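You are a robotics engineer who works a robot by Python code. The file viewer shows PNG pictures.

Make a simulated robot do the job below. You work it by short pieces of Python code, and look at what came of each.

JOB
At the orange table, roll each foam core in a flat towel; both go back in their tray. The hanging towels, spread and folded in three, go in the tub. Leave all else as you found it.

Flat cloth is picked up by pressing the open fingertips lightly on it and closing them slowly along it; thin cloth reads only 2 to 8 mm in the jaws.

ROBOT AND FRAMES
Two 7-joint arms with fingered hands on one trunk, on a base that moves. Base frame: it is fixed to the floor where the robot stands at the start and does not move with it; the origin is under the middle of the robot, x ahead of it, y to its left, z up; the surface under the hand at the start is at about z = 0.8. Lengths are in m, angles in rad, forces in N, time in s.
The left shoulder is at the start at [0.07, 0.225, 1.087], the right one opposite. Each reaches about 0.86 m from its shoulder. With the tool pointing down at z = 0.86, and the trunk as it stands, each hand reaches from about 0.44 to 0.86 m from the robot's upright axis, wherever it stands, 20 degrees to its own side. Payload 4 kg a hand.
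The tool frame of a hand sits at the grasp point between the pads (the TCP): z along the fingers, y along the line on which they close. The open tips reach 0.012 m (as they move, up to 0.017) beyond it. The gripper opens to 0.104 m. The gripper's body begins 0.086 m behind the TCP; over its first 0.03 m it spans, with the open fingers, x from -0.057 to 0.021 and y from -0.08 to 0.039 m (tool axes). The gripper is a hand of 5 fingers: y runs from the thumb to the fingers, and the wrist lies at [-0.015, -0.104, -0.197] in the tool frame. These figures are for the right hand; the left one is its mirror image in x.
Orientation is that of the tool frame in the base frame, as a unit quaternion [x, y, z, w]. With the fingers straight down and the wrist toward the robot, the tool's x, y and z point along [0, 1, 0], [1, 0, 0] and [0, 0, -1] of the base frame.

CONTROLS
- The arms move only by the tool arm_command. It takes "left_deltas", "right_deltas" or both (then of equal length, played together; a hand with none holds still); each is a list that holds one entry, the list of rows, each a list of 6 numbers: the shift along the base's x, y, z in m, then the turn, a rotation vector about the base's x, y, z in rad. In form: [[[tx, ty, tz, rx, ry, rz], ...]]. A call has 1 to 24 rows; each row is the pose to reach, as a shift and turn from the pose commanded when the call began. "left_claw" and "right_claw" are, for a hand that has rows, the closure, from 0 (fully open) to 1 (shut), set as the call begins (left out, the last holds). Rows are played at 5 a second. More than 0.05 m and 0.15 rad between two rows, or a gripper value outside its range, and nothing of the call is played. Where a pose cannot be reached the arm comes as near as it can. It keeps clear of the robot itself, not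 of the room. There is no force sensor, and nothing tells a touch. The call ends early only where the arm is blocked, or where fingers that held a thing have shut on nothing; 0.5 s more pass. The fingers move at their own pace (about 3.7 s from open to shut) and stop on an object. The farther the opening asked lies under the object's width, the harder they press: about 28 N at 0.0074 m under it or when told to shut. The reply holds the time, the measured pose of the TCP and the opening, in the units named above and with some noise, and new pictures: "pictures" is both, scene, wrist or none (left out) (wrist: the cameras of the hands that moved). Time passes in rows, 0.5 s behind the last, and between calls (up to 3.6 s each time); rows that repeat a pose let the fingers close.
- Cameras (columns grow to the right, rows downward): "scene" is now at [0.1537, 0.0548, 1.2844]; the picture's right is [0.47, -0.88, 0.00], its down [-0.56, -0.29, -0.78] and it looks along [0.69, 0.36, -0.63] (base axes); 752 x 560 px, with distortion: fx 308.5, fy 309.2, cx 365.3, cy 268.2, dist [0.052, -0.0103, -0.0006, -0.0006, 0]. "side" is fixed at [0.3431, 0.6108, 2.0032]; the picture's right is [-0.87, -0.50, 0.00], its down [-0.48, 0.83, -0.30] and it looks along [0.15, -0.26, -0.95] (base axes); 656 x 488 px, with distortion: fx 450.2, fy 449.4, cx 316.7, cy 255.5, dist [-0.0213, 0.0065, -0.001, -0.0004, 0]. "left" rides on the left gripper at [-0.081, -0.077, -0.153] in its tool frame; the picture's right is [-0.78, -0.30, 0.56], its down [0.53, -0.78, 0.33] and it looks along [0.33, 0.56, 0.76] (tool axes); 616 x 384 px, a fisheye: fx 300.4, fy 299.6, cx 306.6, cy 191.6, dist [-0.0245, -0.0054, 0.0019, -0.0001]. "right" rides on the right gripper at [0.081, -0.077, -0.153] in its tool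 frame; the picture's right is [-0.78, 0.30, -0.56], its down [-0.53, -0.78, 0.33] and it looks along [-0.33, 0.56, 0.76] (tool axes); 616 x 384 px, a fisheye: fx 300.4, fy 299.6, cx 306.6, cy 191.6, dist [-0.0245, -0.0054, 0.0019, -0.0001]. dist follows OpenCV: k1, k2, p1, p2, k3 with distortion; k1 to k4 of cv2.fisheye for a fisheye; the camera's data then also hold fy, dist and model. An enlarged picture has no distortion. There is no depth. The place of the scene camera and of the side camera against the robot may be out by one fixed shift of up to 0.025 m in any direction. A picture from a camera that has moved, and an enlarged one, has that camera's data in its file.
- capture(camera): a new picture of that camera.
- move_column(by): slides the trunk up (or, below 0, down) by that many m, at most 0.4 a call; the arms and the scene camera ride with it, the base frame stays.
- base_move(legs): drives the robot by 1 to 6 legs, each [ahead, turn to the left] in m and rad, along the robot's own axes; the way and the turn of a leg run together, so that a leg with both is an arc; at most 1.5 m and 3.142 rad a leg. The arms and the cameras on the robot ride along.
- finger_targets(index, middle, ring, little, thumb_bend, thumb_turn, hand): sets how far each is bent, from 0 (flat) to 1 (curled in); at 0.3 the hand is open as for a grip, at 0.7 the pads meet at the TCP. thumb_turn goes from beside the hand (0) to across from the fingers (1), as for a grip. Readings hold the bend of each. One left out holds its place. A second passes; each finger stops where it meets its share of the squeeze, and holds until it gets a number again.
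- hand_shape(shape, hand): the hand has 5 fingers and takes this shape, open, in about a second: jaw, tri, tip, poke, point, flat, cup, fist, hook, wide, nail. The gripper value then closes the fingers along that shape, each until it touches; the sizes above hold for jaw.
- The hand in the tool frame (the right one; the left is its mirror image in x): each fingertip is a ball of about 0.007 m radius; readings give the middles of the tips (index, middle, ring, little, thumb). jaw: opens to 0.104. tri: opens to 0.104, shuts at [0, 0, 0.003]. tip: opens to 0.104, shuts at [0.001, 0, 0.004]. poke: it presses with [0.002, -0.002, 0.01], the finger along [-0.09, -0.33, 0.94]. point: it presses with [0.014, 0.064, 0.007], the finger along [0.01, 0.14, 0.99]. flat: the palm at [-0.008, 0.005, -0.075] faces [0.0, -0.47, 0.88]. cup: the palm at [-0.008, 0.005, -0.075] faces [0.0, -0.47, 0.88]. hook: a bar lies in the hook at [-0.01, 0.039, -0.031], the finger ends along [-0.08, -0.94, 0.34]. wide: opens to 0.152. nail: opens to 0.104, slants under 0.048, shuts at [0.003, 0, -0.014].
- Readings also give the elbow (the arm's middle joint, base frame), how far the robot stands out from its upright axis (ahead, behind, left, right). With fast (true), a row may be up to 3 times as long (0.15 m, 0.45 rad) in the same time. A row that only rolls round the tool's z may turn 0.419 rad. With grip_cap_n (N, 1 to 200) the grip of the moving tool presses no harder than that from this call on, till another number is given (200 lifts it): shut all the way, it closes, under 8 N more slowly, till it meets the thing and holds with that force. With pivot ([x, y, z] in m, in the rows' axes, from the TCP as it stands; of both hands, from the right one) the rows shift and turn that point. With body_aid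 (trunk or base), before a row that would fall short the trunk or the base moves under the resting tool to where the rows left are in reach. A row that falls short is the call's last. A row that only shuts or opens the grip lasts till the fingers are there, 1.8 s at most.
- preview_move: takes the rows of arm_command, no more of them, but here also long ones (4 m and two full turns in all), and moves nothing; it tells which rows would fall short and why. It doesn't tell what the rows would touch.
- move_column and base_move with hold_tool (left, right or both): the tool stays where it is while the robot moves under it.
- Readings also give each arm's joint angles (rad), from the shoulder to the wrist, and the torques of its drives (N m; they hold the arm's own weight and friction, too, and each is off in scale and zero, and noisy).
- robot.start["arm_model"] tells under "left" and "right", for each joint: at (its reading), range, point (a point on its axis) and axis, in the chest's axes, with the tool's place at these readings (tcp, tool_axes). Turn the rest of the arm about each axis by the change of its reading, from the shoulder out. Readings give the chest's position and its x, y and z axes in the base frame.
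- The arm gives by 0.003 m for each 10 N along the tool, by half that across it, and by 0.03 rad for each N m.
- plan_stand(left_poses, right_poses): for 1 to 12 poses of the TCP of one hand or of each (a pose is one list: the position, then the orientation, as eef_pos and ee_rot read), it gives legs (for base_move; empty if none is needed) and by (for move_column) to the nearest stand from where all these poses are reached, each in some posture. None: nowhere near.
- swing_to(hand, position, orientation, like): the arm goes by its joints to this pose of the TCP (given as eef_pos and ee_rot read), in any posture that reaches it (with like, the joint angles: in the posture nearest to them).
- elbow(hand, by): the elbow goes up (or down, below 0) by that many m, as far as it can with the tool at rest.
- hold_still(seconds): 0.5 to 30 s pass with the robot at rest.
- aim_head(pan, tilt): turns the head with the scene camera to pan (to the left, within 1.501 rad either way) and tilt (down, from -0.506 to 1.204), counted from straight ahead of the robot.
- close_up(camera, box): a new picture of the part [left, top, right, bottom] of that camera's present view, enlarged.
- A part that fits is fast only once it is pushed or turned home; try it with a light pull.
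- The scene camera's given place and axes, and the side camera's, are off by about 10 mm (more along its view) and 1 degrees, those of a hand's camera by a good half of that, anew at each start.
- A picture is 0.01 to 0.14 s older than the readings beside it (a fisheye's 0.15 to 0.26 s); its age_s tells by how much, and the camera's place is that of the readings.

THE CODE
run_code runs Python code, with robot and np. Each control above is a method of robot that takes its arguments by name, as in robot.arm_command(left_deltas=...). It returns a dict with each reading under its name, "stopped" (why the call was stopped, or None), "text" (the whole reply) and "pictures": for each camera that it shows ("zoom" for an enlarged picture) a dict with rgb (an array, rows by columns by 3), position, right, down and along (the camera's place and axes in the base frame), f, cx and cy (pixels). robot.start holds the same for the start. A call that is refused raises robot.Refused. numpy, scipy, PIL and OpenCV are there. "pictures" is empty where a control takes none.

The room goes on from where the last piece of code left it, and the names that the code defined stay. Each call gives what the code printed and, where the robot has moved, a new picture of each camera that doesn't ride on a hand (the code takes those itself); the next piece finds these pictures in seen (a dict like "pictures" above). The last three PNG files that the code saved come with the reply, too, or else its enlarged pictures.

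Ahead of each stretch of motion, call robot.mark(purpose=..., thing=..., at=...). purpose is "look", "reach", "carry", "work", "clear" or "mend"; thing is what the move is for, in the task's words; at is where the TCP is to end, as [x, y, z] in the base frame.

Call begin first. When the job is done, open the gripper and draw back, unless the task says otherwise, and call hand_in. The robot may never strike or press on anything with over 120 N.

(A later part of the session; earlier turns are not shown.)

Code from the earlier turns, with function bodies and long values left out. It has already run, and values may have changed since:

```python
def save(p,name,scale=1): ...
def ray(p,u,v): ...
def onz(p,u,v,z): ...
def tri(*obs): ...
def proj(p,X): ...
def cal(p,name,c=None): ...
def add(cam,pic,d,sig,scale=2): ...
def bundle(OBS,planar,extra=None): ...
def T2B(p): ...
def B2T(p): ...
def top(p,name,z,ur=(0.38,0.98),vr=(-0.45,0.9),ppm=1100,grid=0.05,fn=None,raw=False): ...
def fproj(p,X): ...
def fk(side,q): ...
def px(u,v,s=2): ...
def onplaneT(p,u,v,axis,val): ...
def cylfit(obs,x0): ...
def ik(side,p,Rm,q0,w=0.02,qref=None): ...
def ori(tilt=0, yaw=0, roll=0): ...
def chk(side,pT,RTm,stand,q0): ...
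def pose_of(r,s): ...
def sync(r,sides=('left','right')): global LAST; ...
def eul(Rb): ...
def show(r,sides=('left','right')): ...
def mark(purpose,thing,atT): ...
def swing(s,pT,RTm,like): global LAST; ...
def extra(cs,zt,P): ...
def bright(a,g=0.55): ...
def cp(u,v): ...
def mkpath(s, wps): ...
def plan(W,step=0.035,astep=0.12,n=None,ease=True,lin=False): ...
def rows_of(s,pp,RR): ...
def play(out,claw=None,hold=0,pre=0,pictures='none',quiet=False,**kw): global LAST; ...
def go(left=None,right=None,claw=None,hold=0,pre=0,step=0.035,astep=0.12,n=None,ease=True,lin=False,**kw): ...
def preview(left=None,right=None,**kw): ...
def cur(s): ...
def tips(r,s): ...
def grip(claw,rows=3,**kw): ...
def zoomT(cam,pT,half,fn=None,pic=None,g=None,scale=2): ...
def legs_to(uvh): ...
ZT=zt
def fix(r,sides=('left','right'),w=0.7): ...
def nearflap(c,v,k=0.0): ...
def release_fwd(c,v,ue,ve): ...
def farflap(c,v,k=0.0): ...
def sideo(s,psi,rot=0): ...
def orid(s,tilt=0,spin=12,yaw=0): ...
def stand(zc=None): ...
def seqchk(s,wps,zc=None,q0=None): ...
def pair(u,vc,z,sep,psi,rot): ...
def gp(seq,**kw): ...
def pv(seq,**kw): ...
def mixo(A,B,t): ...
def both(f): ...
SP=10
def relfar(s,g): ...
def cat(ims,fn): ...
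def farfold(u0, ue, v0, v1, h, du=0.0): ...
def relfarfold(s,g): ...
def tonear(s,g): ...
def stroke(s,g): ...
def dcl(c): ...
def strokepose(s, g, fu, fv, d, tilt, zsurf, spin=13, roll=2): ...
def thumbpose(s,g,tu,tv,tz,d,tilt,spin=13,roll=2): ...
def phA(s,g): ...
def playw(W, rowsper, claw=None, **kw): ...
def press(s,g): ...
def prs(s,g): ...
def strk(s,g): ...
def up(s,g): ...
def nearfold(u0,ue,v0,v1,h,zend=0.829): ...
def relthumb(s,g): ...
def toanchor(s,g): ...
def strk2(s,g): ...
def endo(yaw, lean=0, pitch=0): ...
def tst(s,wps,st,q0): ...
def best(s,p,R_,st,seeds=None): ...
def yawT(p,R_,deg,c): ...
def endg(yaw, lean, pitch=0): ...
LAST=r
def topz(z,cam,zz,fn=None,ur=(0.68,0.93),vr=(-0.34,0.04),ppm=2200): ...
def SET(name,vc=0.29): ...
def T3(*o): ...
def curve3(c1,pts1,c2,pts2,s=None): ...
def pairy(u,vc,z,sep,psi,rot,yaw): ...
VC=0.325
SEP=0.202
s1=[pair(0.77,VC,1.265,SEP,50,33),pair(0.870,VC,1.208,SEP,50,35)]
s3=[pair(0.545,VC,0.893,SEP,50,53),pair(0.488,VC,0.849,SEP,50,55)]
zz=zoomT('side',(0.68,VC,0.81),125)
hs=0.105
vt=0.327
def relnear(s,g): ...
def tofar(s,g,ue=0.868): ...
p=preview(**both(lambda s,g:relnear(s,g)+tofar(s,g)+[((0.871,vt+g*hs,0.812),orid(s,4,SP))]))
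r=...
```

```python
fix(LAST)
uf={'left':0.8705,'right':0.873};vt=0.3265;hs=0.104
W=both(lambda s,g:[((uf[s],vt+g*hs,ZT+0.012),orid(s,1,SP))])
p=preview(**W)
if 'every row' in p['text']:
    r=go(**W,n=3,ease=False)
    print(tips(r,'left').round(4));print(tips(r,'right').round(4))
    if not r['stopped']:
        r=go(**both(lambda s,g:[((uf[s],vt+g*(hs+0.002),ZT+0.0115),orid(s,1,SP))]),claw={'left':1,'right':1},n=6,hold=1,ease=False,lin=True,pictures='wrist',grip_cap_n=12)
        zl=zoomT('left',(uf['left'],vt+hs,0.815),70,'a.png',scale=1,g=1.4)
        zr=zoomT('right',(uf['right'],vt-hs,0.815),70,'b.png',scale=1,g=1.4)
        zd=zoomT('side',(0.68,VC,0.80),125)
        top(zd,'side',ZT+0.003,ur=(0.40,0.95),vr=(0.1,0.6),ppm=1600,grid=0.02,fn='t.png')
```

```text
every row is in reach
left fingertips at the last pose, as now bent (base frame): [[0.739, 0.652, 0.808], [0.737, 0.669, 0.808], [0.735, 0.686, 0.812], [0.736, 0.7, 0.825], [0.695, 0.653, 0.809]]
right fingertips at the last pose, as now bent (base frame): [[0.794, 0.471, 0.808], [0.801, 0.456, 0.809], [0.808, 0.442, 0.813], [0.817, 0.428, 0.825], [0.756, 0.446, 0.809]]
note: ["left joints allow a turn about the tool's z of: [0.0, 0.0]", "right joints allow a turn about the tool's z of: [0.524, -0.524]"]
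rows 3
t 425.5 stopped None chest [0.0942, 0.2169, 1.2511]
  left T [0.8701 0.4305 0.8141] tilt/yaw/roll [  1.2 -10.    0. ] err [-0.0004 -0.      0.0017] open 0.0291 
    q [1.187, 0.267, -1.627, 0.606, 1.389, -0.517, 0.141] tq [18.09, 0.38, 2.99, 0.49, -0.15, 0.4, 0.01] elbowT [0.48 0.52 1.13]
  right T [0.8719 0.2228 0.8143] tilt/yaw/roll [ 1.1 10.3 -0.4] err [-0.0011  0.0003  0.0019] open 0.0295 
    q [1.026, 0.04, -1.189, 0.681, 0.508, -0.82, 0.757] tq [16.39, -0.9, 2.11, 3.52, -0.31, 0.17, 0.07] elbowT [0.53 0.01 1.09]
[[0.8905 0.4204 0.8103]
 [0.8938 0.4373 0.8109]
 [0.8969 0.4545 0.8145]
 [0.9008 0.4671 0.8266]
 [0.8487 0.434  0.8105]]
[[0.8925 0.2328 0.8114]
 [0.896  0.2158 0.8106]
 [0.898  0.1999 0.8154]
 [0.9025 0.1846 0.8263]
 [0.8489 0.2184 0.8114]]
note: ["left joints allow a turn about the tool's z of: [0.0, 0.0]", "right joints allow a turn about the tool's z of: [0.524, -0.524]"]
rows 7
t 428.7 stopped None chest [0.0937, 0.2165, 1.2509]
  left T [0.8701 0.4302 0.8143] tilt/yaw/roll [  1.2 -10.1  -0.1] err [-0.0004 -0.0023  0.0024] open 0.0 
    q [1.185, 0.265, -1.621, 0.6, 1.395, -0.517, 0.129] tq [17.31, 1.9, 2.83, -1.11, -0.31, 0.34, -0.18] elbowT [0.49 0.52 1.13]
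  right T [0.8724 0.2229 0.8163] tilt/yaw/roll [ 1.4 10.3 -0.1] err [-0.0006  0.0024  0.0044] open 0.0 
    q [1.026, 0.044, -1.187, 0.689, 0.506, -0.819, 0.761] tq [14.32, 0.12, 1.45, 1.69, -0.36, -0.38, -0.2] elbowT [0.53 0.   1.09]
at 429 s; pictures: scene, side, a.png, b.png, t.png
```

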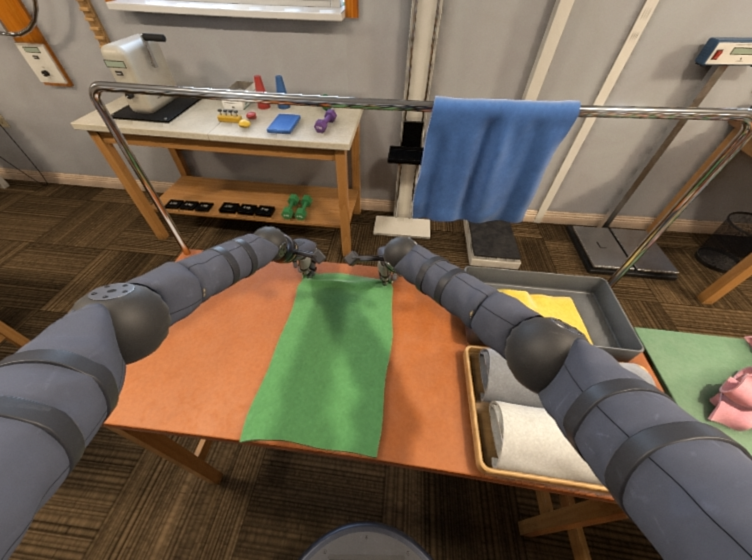

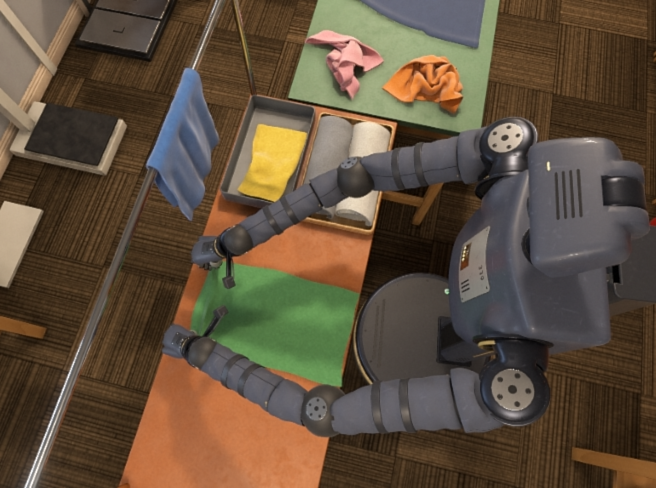

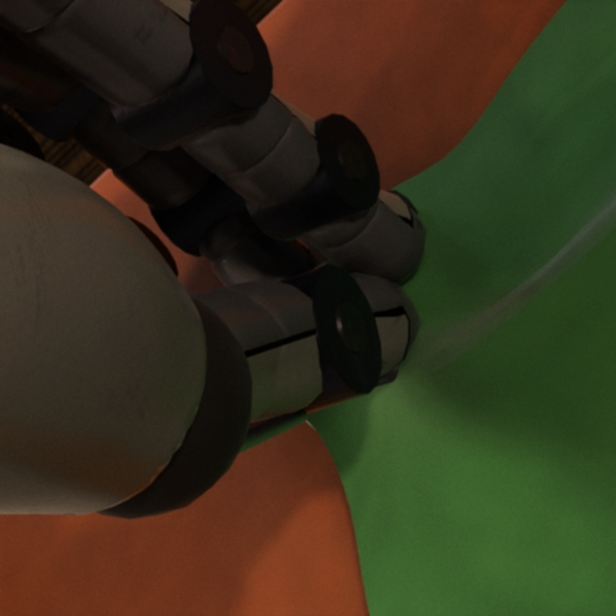

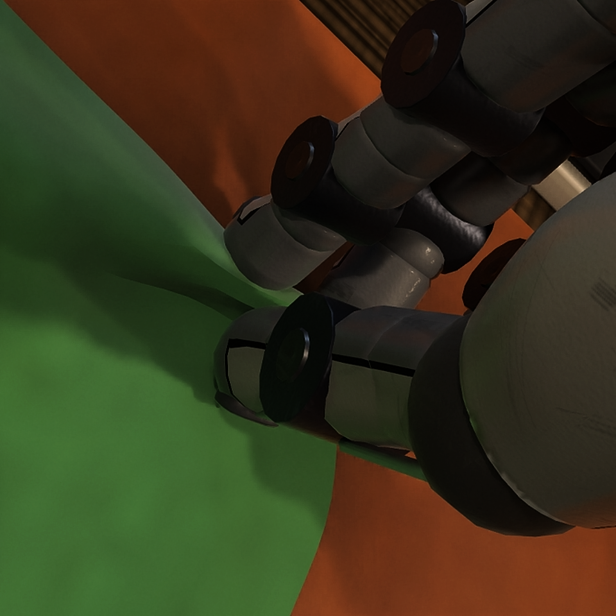

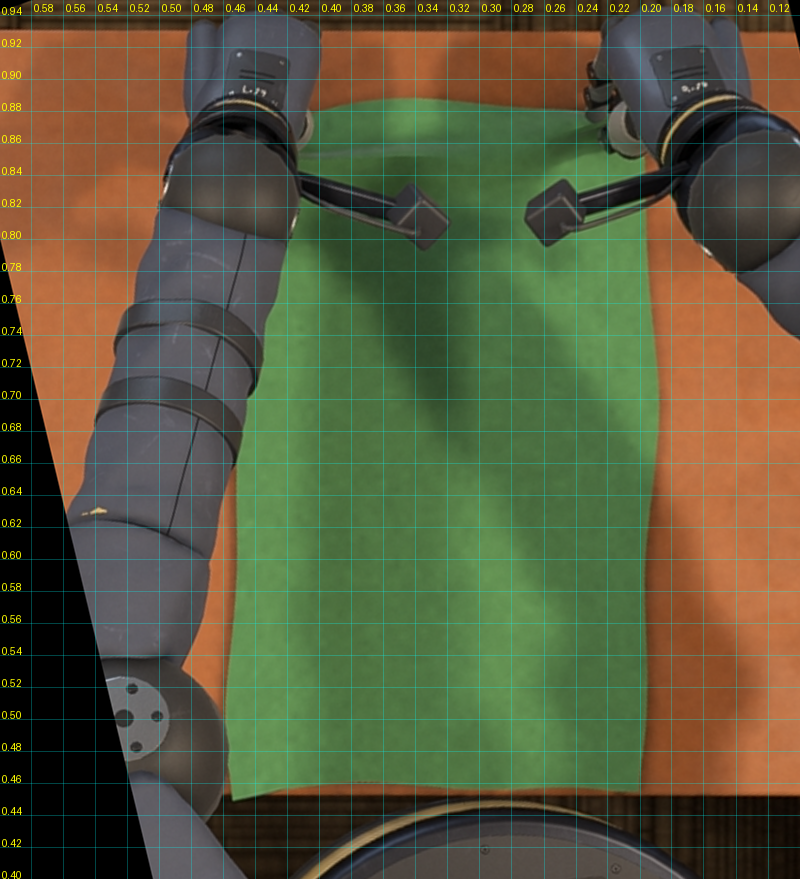

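```python
mark('work','green towel, fold the far third over',(0.664,vt-hs,0.832))
r=go(**both(lambda s,g:[((uf[s]-0.003,vt+g*(hs+0.001),0.840),orid(s,3,SP))]),n=3,ease=False)
zl=zoomT('left',(uf['left'],vt+hs,0.835),80,'a.png',scale=1,g=1.4)
zr=zoomT('right',(uf['right'],vt-hs,0.835),80,'b.png',scale=1,g=1.4)
zoomT('scene',(0.86,VC,0.82),65,'c.png',scale=1.2)
```

```text
note: ["left joints allow a turn about the tool's z of: [0.0, 0.0]", "right joints allow a turn about the tool's z of: [0.698, -0.873]"]
rows 3
t 429.7 stopped None chest [0.0955, 0.2177, 1.2504]
  left T [0.8665 0.4306 0.8383] tilt/yaw/roll [  2.7 -10.3   0.4] err [-0.001  -0.0009 -0.0017] open 0.0 
    q [1.25, 0.36, -1.705, 0.801, 1.278, -0.513, 0.344] tq [20.73, 2.84, 4.8, -1.14, -0.32, 0.45, -0.15] elbowT [0.48 0.55 1.15]
  right T [0.8691 0.2221 0.8393] tilt/yaw/roll [ 3.  10.2 -0.5] err [-0.0009  0.0006 -0.0007] open 0.0 
    q [1.023, 0.112, -1.185, 0.859, 0.457, -0.902, 0.824] tq [18.3, -0.13, 3.42, 2.66, -0.62, 0.02, -0.16] elbowT [ 0.53 -0.02  1.08]
at 430 s; pictures: scene, side, a.png, b.png, c.png
```

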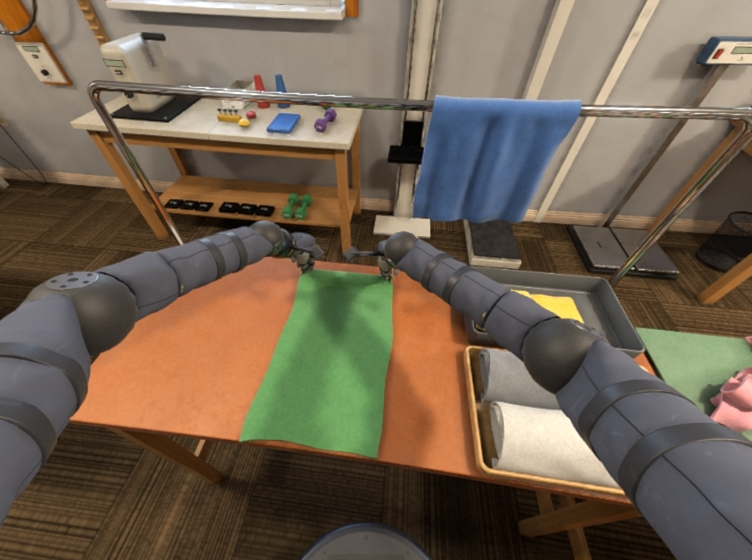

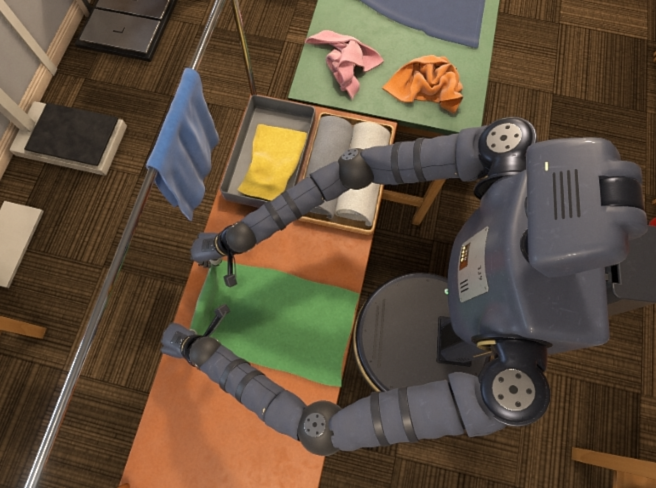

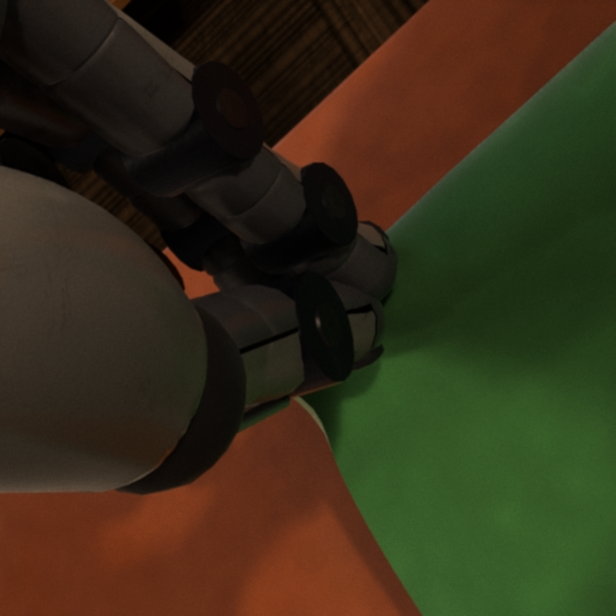

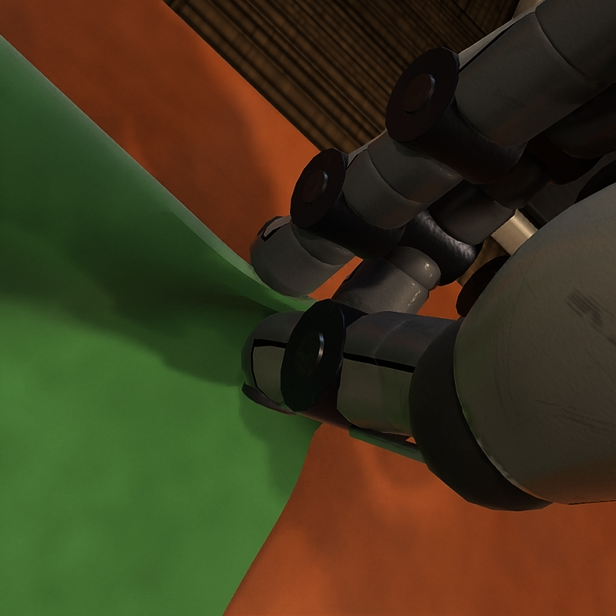

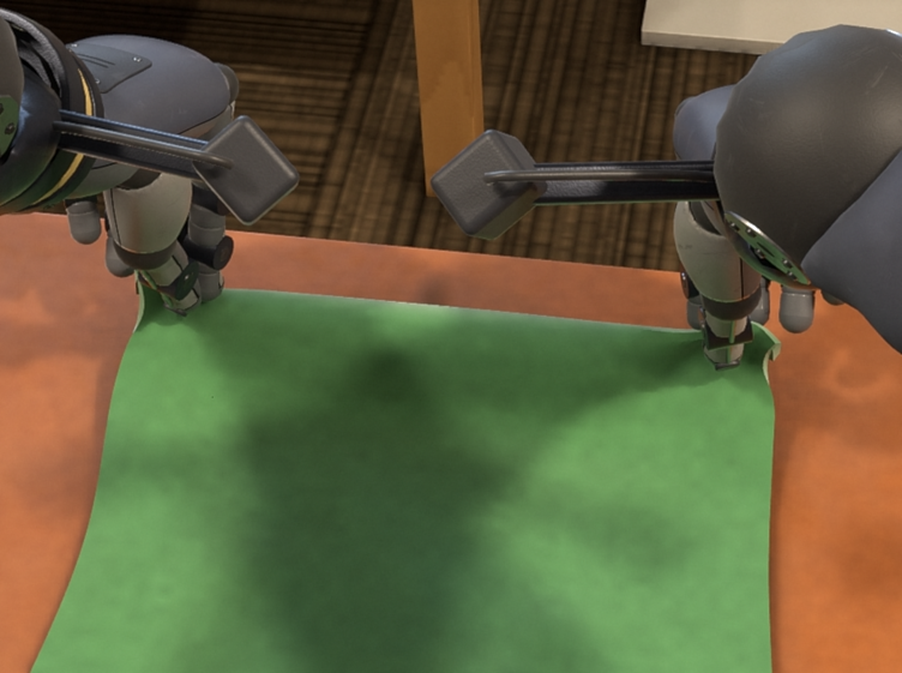

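```python
def farfold2(u0,ue,v0,v1,h,du=0.0,te=25):
    def f(s,g):
        d=u0-ue;o=g*du
        P=[(u0-0.13*d,0.872,6,0.1),(u0-0.44*d,0.905,13,0.45),(u0-0.80*d,0.884,20,0.85),(ue+0.004,0.846,te-1,1),(ue,0.831,te,1)]
        return [((u+o,v0+(v1-v0)*k+g*h,z),orid(s,t,SP)) for u,z,t,k in P]
    return both(f)
W=farfold2(0.870,0.663,vt,0.3245,hs+0.001,-0.001)
p=preview(**W)
if 'every row' in p['text']:
    r=go(**W,step=0.024,astep=0.09,pictures='wrist')
    zd=zoomT('side',(0.67,VC,0.80),125)
    top(zd,'side',ZT+0.006,ur=(0.44,0.90),vr=(0.12,0.54),ppm=1800,grid=0.02,fn='t.png')
    save(bright(r['pictures']['left']['rgb'],1.3),'a.png',1.5);save(bright(r['pictures']['right']['rgb'],1.3),'b.png',1.5)
```

```text
every row is in reach
left fingertips at the last pose, as now bent (base frame): [[0.519, 0.59, 0.828], [0.522, 0.61, 0.829], [0.512, 0.624, 0.832], [0.507, 0.637, 0.845], [0.512, 0.597, 0.825]]
right fingertips at the last pose, as now bent (base frame): [[0.58, 0.405, 0.828], [0.588, 0.388, 0.83], [0.588, 0.371, 0.833], [0.591, 0.357, 0.846], [0.569, 0.392, 0.823]]
note: ["left joints allow a turn about the tool's z of: [5.411, -2.618]", "right joints allow a turn about the tool's z of: [1.396, -1.745]"]
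rows 13
t 433.0 stopped None chest [0.095, 0.2174, 1.2509]
  left T [0.6615 0.4292 0.8308] tilt/yaw/roll [24.6 -9.4  4. ] err [-0.0005 -0.0003 -0.0002] open 0.0 
    q [0.77, 0.937, -1.524, 1.88, -0.363, -0.75, 1.564] tq [11.43, 5.89, 5.73, 2.37, -0.54, -0.58, -0.15] elbowT [0.31 0.68 1.1 ]
  right T [0.663  0.2203 0.8308] tilt/yaw/roll [24.4  9.2 -4.2] err [-0.001   0.0008 -0.0002] open 0.0 
    q [0.653, 0.394, -1.449, 1.787, -0.379, -1.356, 1.449] tq [10.63, 1.58, 4.59, 4.19, -0.93, -0.61, -0.18] elbowT [ 0.45 -0.12  1.  ]
at 433 s; pictures: scene, side, t.png, a.png, b.png
```

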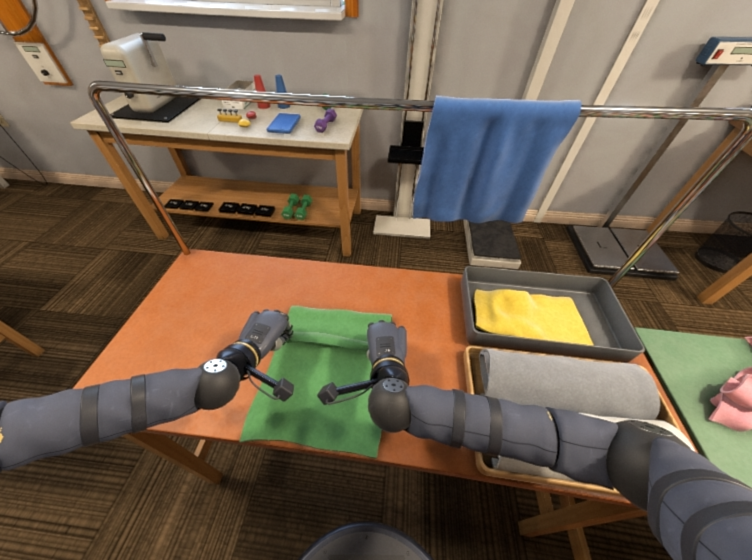

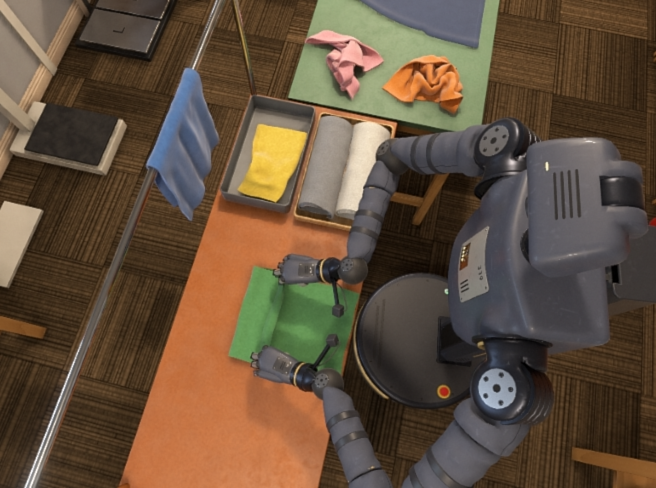

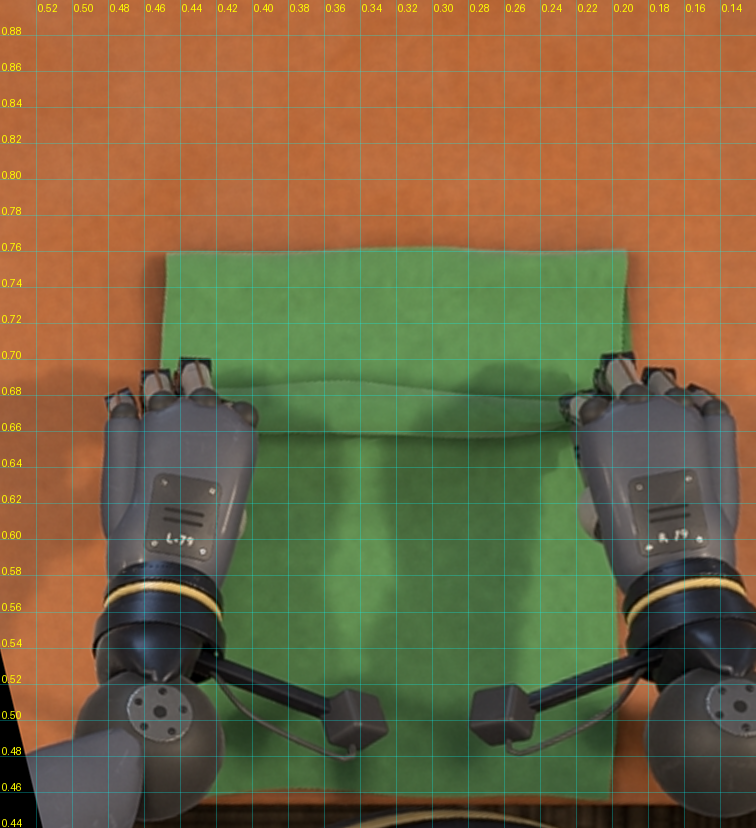

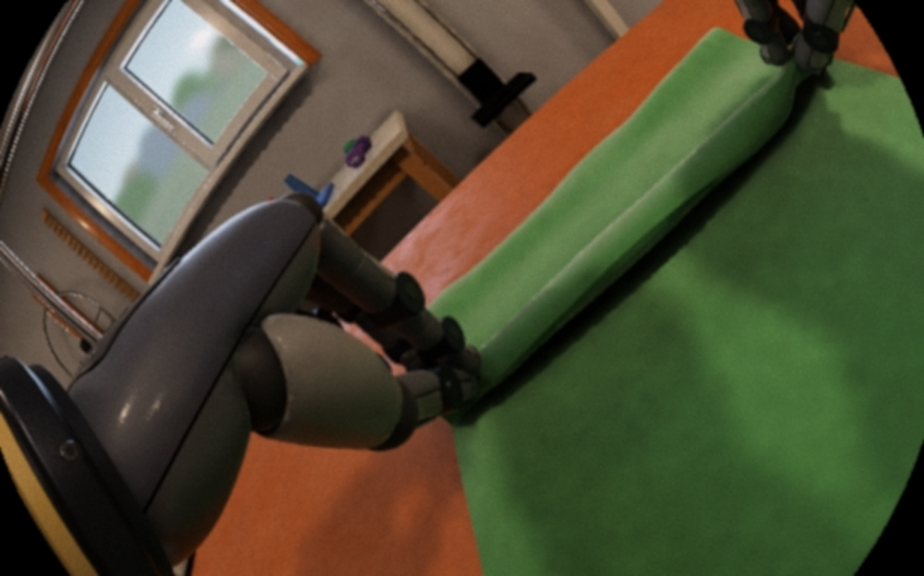

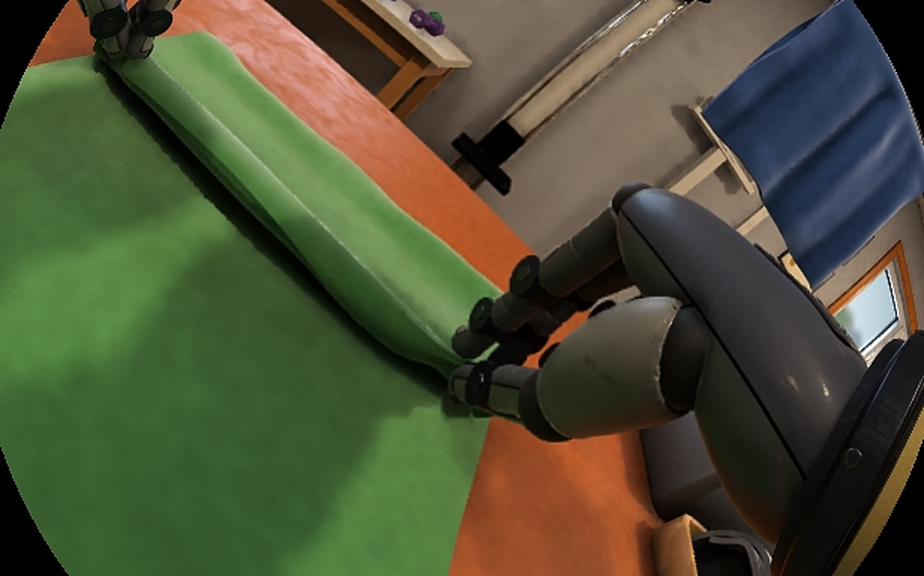

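```python
zs2=ZT+0.0065
def sweep(s,g):
    fv=cur(s)[0][1]-g*0.001
    return [strokepose(s,g,fu,fv,d,t,zb,spin=SP,roll=1)[:2] for fu,d,t,zb in [(0.684,0.032,14,0.823),(0.692,0.0436,3,0.818),(0.684,0.0436,-6,zs2+0.0045),(0.615,0.0436,-6,zs2+0.004),(0.585,0.0436,-3,0.828)]]
W=both(sweep)
p=preview(**W)
if 'every row' in p['text']:
    mark('work','green towel, smooth the far flap',W['right'][-2][0])
    r=playw(W,[3,3,2,5,2],claw={'left':0.72,'right':0.72},pictures='wrist')
    zd=zoomT('side',(0.67,VC,0.80),125)
    top(zd,'side',ZT+0.006,ur=(0.44,0.90),vr=(0.12,0.54),ppm=1800,grid=0.02,fn='t.png')
    save(bright(r['pictures']['left']['rgb'],1.3),'a.png',1.5);save(bright(r['pictures']['right']['rgb'],1.3),'b.png',1.5)
```

```text
every row is in reach
left fingertips at the last pose, as now bent (base frame): [[0.423, 0.563, 0.836], [0.426, 0.582, 0.833], [0.417, 0.597, 0.839], [0.418, 0.612, 0.851], [0.415, 0.569, 0.837]]
right fingertips at the last pose, as now bent (base frame): [[0.482, 0.376, 0.835], [0.491, 0.36, 0.834], [0.492, 0.343, 0.839], [0.501, 0.33, 0.851], [0.47, 0.364, 0.837]]
note: ["left joints allow a turn about the tool's z of: [0.524, -2.094]", "right joints allow a turn about the tool's z of: [0.698, -4.363]"]
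rows 15
t 436.5 stopped None chest [0.0951, 0.2176, 1.2508]
  left T [0.5628 0.4304 0.8398] tilt/yaw/roll [-2.8 -9.9 -1.3] err [-0.0005  0.0005 -0.0005] open 0.0288 
    q [1.096, 1.051, -1.765, 2.108, 0.435, -0.874, 1.216] tq [11.1, 3.54, 5.42, 3.0, -0.38, 0.38, -0.03] elbowT [0.32 0.71 1.16]
  right T [0.5625 0.2186 0.84  ] tilt/yaw/roll [-2.9  9.9  1.4] err [-0.0009 -0.0004 -0.0003] open 0.0304 
    q [0.674, 0.419, -1.361, 2.016, 0.173, -1.569, 1.353] tq [10.4, -0.78, 4.08, 4.88, -0.58, 0.04, -0.03] elbowT [ 0.46 -0.13  1.01]
at 437 s; pictures: scene, side, t.png, a.png, b.png
```

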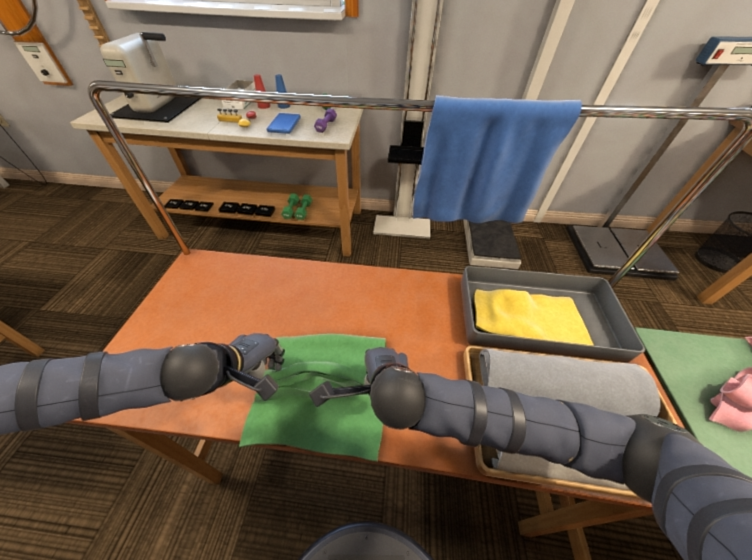

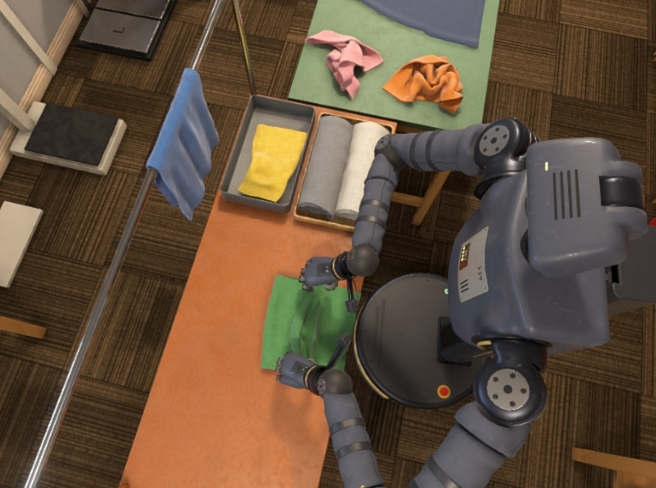

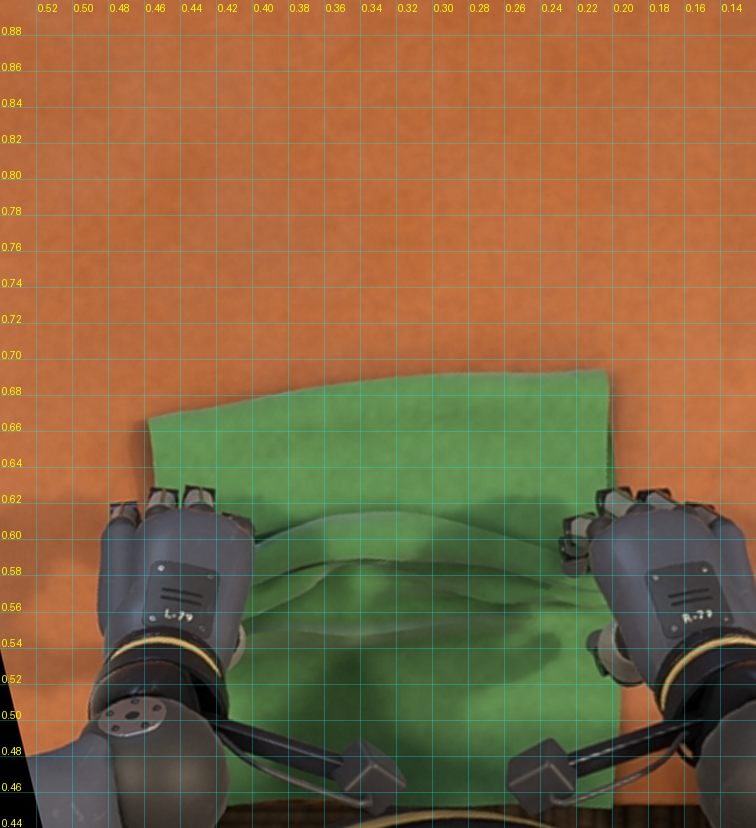

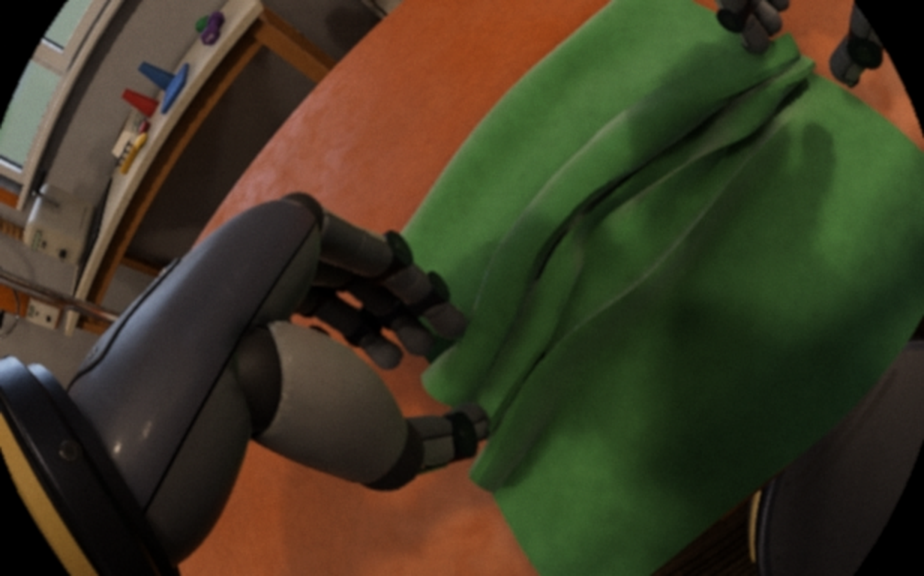

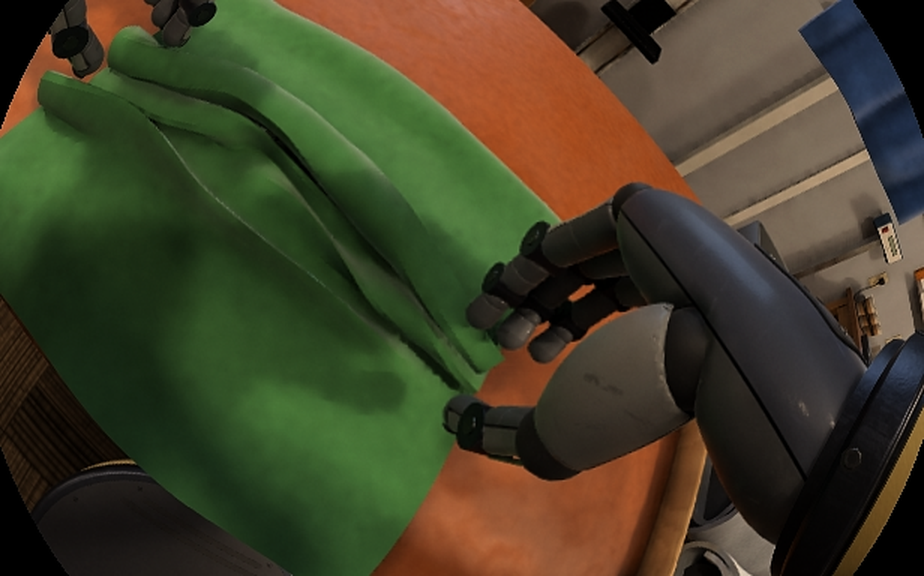

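```python
d0=0.0436
F0={'left':(0.652,0.4275),'right':(0.664,0.2255)}
def toprs(s,g):
    fu,fv=F0[s]
    return [strokepose(s,g,u,fv,d0,t,zb,spin=12)[:2] for u,t,zb in [(0.595,-2,0.846),(fu-0.008,-2,0.845),(fu,-2,0.826),(fu,-2.2,zs2-0.003)]]
W=both(toprs)
p=preview(**W)
if 'every row' in p['text']:
    mark('mend','green towel, far flap',W['right'][-1][0])
    r=playw(W,[1,3,2,2],pictures='wrist')
    print(tips(r,'left').round(4));print(tips(r,'right').round(4))
    save(bright(r['pictures']['left']['rgb'],1.3),'a.png',1.5);save(bright(r['pictures']['right']['rgb'],1.3),'b.png',1.5)
```

```text
every row is in reach
left fingertips at the last pose, as now bent (base frame): [[0.507, 0.584, 0.811], [0.507, 0.601, 0.81], [0.506, 0.617, 0.814], [0.507, 0.632, 0.826], [0.464, 0.587, 0.813]]
right fingertips at the last pose, as now bent (base frame): [[0.571, 0.409, 0.811], [0.578, 0.393, 0.811], [0.587, 0.379, 0.814], [0.597, 0.366, 0.825], [0.534, 0.382, 0.814]]
note: ["left joints allow a turn about the tool's z of: [0.349, -2.443]", "right joints allow a turn about the tool's z of: [1.222, -3.665]"]
rows 8
t 438.6 stopped None chest [0.094, 0.2167, 1.2509]
  left T [0.6308 0.4298 0.8179] tilt/yaw/roll [ -1.3 -12.   -2.5] err [0.0004 0.     0.0019] open 0.0288 
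    q [1.131, 0.918, -1.77, 1.838, 0.545, -0.705, 1.107] tq [10.7, 2.41, 4.97, 1.88, -0.25, 0.19, 0.02] elbowT [0.36 0.69 1.16]
  right T [0.6422 0.2233 0.8177] tilt/yaw/roll [-1.7 12.   2.3] err [-0.0001  0.      0.0017] open 0.0304 
    q [0.738, 0.403, -1.311, 1.758, 0.251, -1.318, 1.229] tq [10.1, -0.36, 3.15, 3.44, -0.07, -0.16, -0.04] elbowT [ 0.47 -0.12  1.02]
[[0.6499 0.4192 0.8134]
 [0.6532 0.4361 0.8139]
 [0.6583 0.4524 0.8155]
 [0.6638 0.4668 0.8287]
 [0.6092 0.4335 0.8153]]
[[0.6628 0.234  0.8133]
 [0.6644 0.2171 0.8133]
 [0.6697 0.2001 0.8159]
 [0.6753 0.186  0.8274]
 [0.6201 0.2185 0.8152]]
at 439 s; pictures: scene, side, a.png, b.png
```

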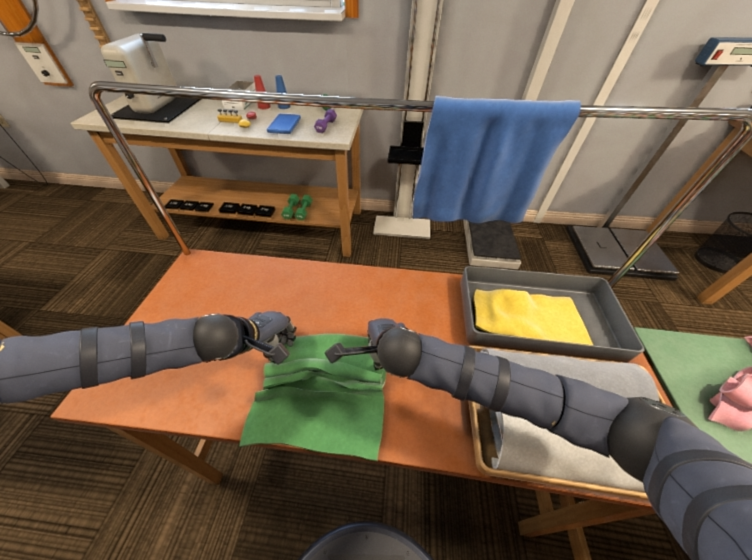

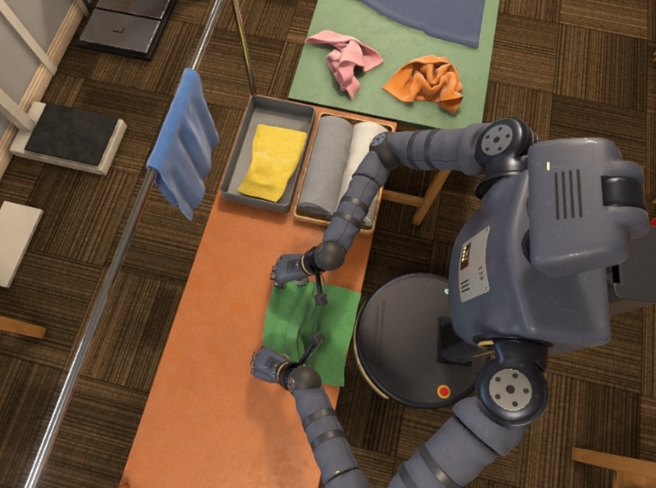

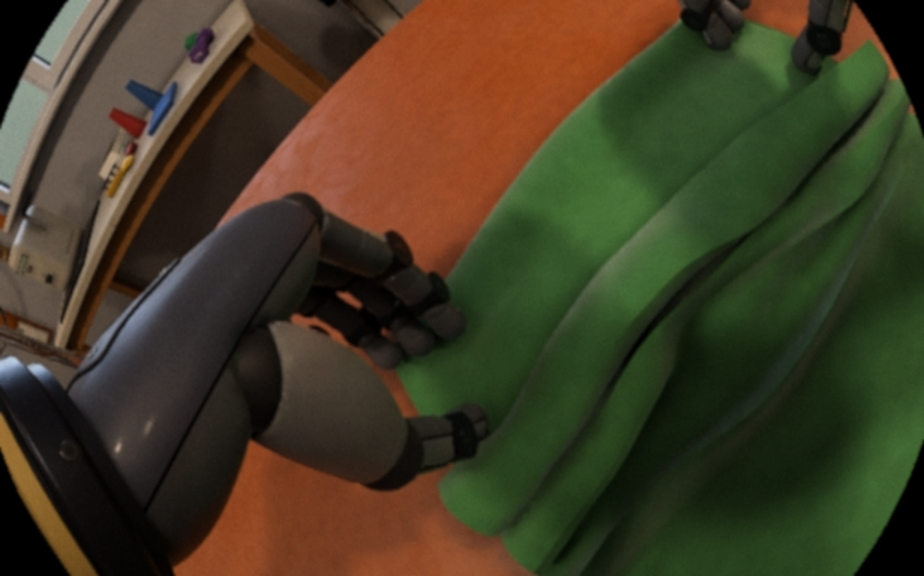

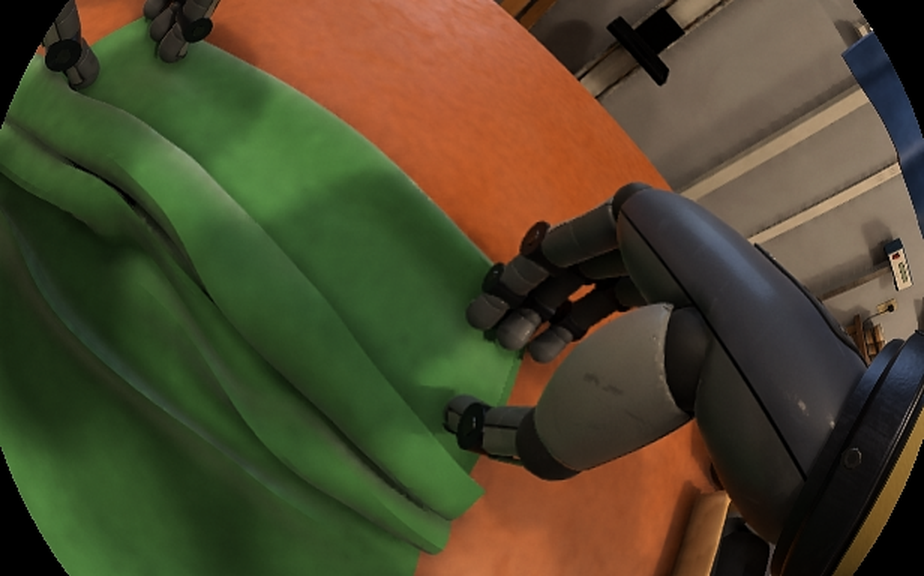

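```python
F1={'left':(0.738,0.4215),'right':(0.733,0.2215)}
W=both(lambda s,g:[strokepose(s,g,*F1[s],d0,-3.2,zs2-0.003,spin=12)[:2]])
r=go(**W,n=8,lin=True,pictures='wrist')
zd=zoomT('side',(0.67,VC,0.80),125)
top(zd,'side',ZT+0.006,ur=(0.42,0.88),vr=(0.12,0.54),ppm=1800,grid=0.02,fn='t.png')
save(bright(r['pictures']['left']['rgb'],1.3),'a.png',1.5);save(bright(r['pictures']['right']['rgb'],1.3),'b.png',1.5)
```

```text
note: ["left joints allow a turn about the tool's z of: [0.175, -2.443]", "right joints allow a turn about the tool's z of: [1.745, -2.094]"]
rows 8
t 440.7 stopped None chest [0.094, 0.2168, 1.2509]
  left T [0.7162 0.4238 0.8182] tilt/yaw/roll [ -2.4 -12.   -2.5] err [-0.0003  0.      0.0018] open 0.0295 
    q [1.239, 0.717, -1.81, 1.508, 0.845, -0.616, 0.894] tq [14.69, 1.24, 5.81, 0.71, -0.38, 0.32, 0.03] elbowT [0.42 0.64 1.16]
  right T [0.7101 0.2201 0.8184] tilt/yaw/roll [-2.4 12.3  2.4] err [-0.0013  0.0008  0.002 ] open 0.027 
    q [0.829, 0.365, -1.271, 1.536, 0.38, -1.187, 1.101] tq [12.47, 0.69, 4.22, 3.32, -0.53, 0.1, -0.05] elbowT [ 0.49 -0.11  1.04]
at 441 s; pictures: scene, side, t.png, a.png, b.png
```

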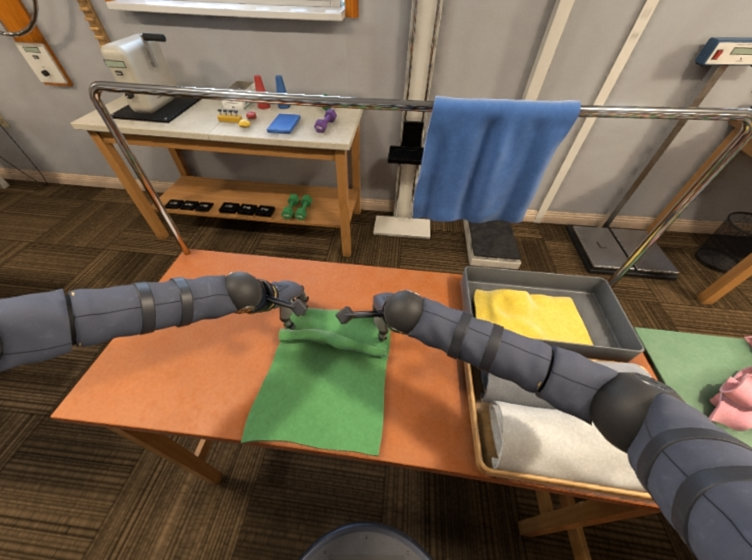

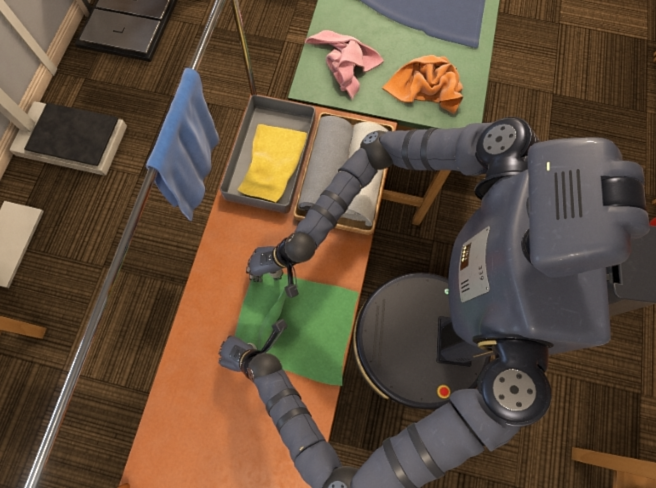

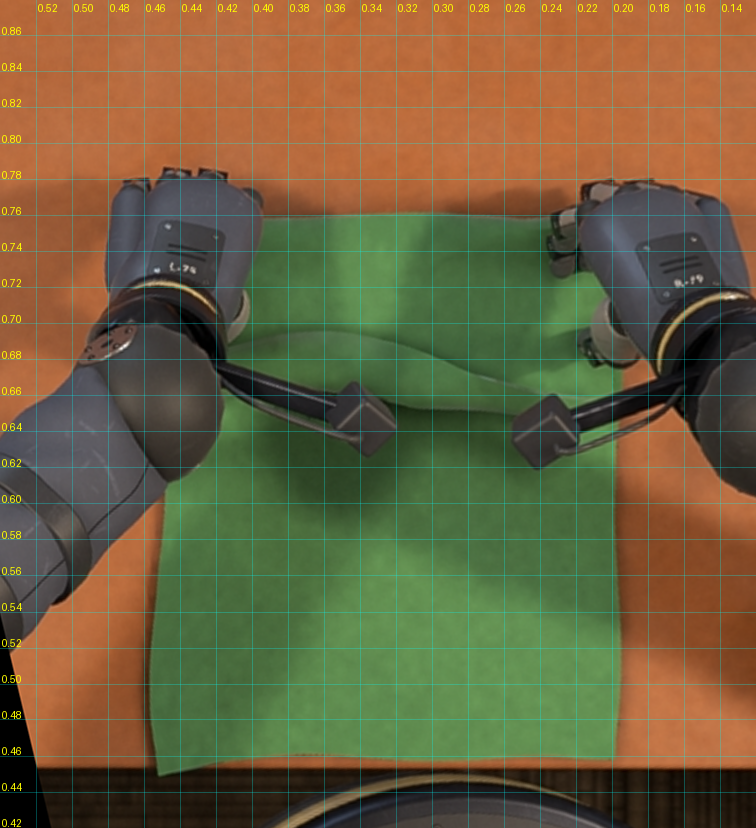

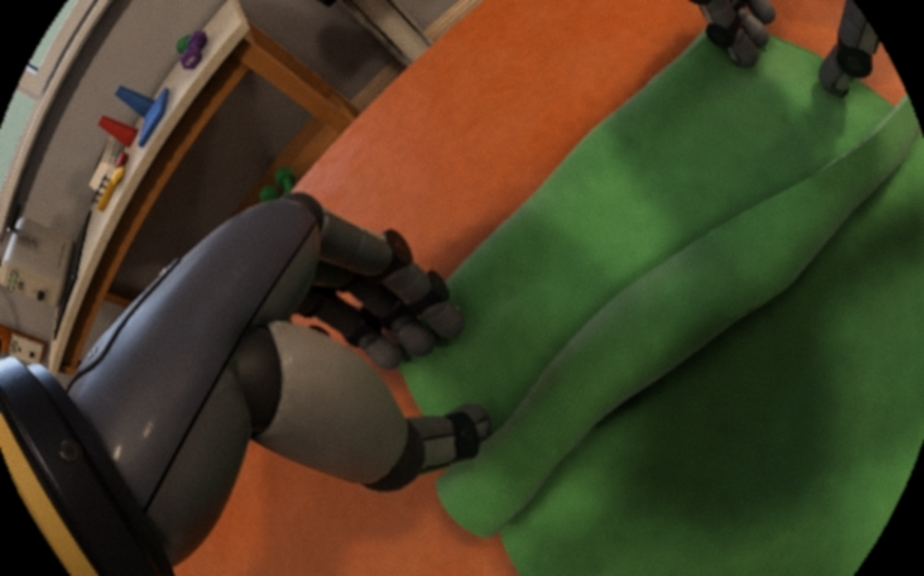

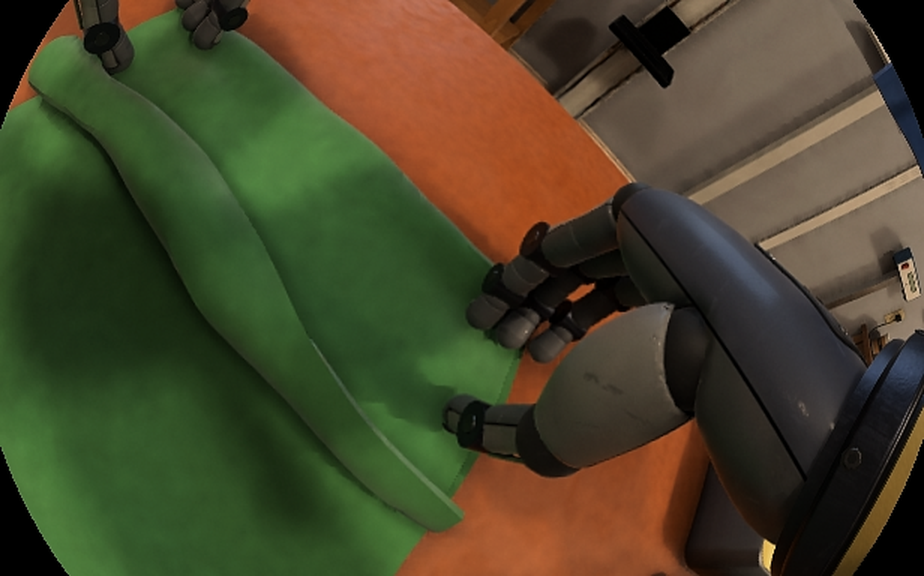

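```python
FU={'left':0.018,'right':0.014}
def strk(s,g):
    return [strokepose(s,g,F1[s][0]+FU[s]*k,F1[s][1],0.0436+0.0754*k,t,zs2-0.0025,spin=12)[:2] for k,t in [(0.07,-3.8),(0.33,-3.8),(0.66,-4.3),(1,-5.2)]]
W=both(strk)
r=playw(W,[1,4,4,5],claw={'left':0.0,'right':0.0},pictures='wrist')
zd=zoomT('side',(0.67,VC,0.80),125)
top(zd,'side',ZT+0.006,ur=(0.42,0.88),vr=(0.12,0.54),ppm=1800,grid=0.02,fn='t.png')
save(bright(r['pictures']['left']['rgb'],1.3),'a.png',1.5);save(bright(r['pictures']['right']['rgb'],1.3),'b.png',1.5)
print(tips(r,'left').round(4));print(tips(r,'right').round(4))
```

```text
note: ["left joints allow a turn about the tool's z of: [0.175, -2.618]", "right joints allow a turn about the tool's z of: [2.094, -2.443]"]
rows 14
t 444.1 stopped None chest [0.0948, 0.2173, 1.2509]
  left T [0.6979 0.4321 0.8208] tilt/yaw/roll [ -4.2 -12.1  -3.1] err [-0.      0.0004  0.    ] open 0.0983 
    q [1.248, 0.768, -1.817, 1.567, 0.878, -0.634, 0.869] tq [14.62, 1.71, 5.22, 0.68, -0.14, 0.16, -0.01] elbowT [0.41 0.66 1.17]
  right T [0.6888 0.2116 0.8216] tilt/yaw/roll [-4.3 12.1  3. ] err [-0.0001  0.0004  0.0008] open 0.1008 
    q [0.806, 0.405, -1.262, 1.623, 0.4, -1.236, 1.114] tq [11.93, 0.42, 4.06, 3.79, -0.13, -0.1, -0.11] elbowT [ 0.49 -0.12  1.04]
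[[0.7533 0.4138 0.814 ]
 [0.7575 0.4305 0.8123]
 [0.7618 0.447  0.8144]
 [0.7644 0.4625 0.8331]
 [0.6392 0.4444 0.8235]]
[[0.7435 0.2297 0.8157]
 [0.7487 0.2132 0.8117]
 [0.7518 0.1968 0.8158]
 [0.7541 0.1814 0.8337]
 [0.6298 0.1994 0.8246]]
at 444 s; pictures: scene, side, t.png, a.png, b.png
```

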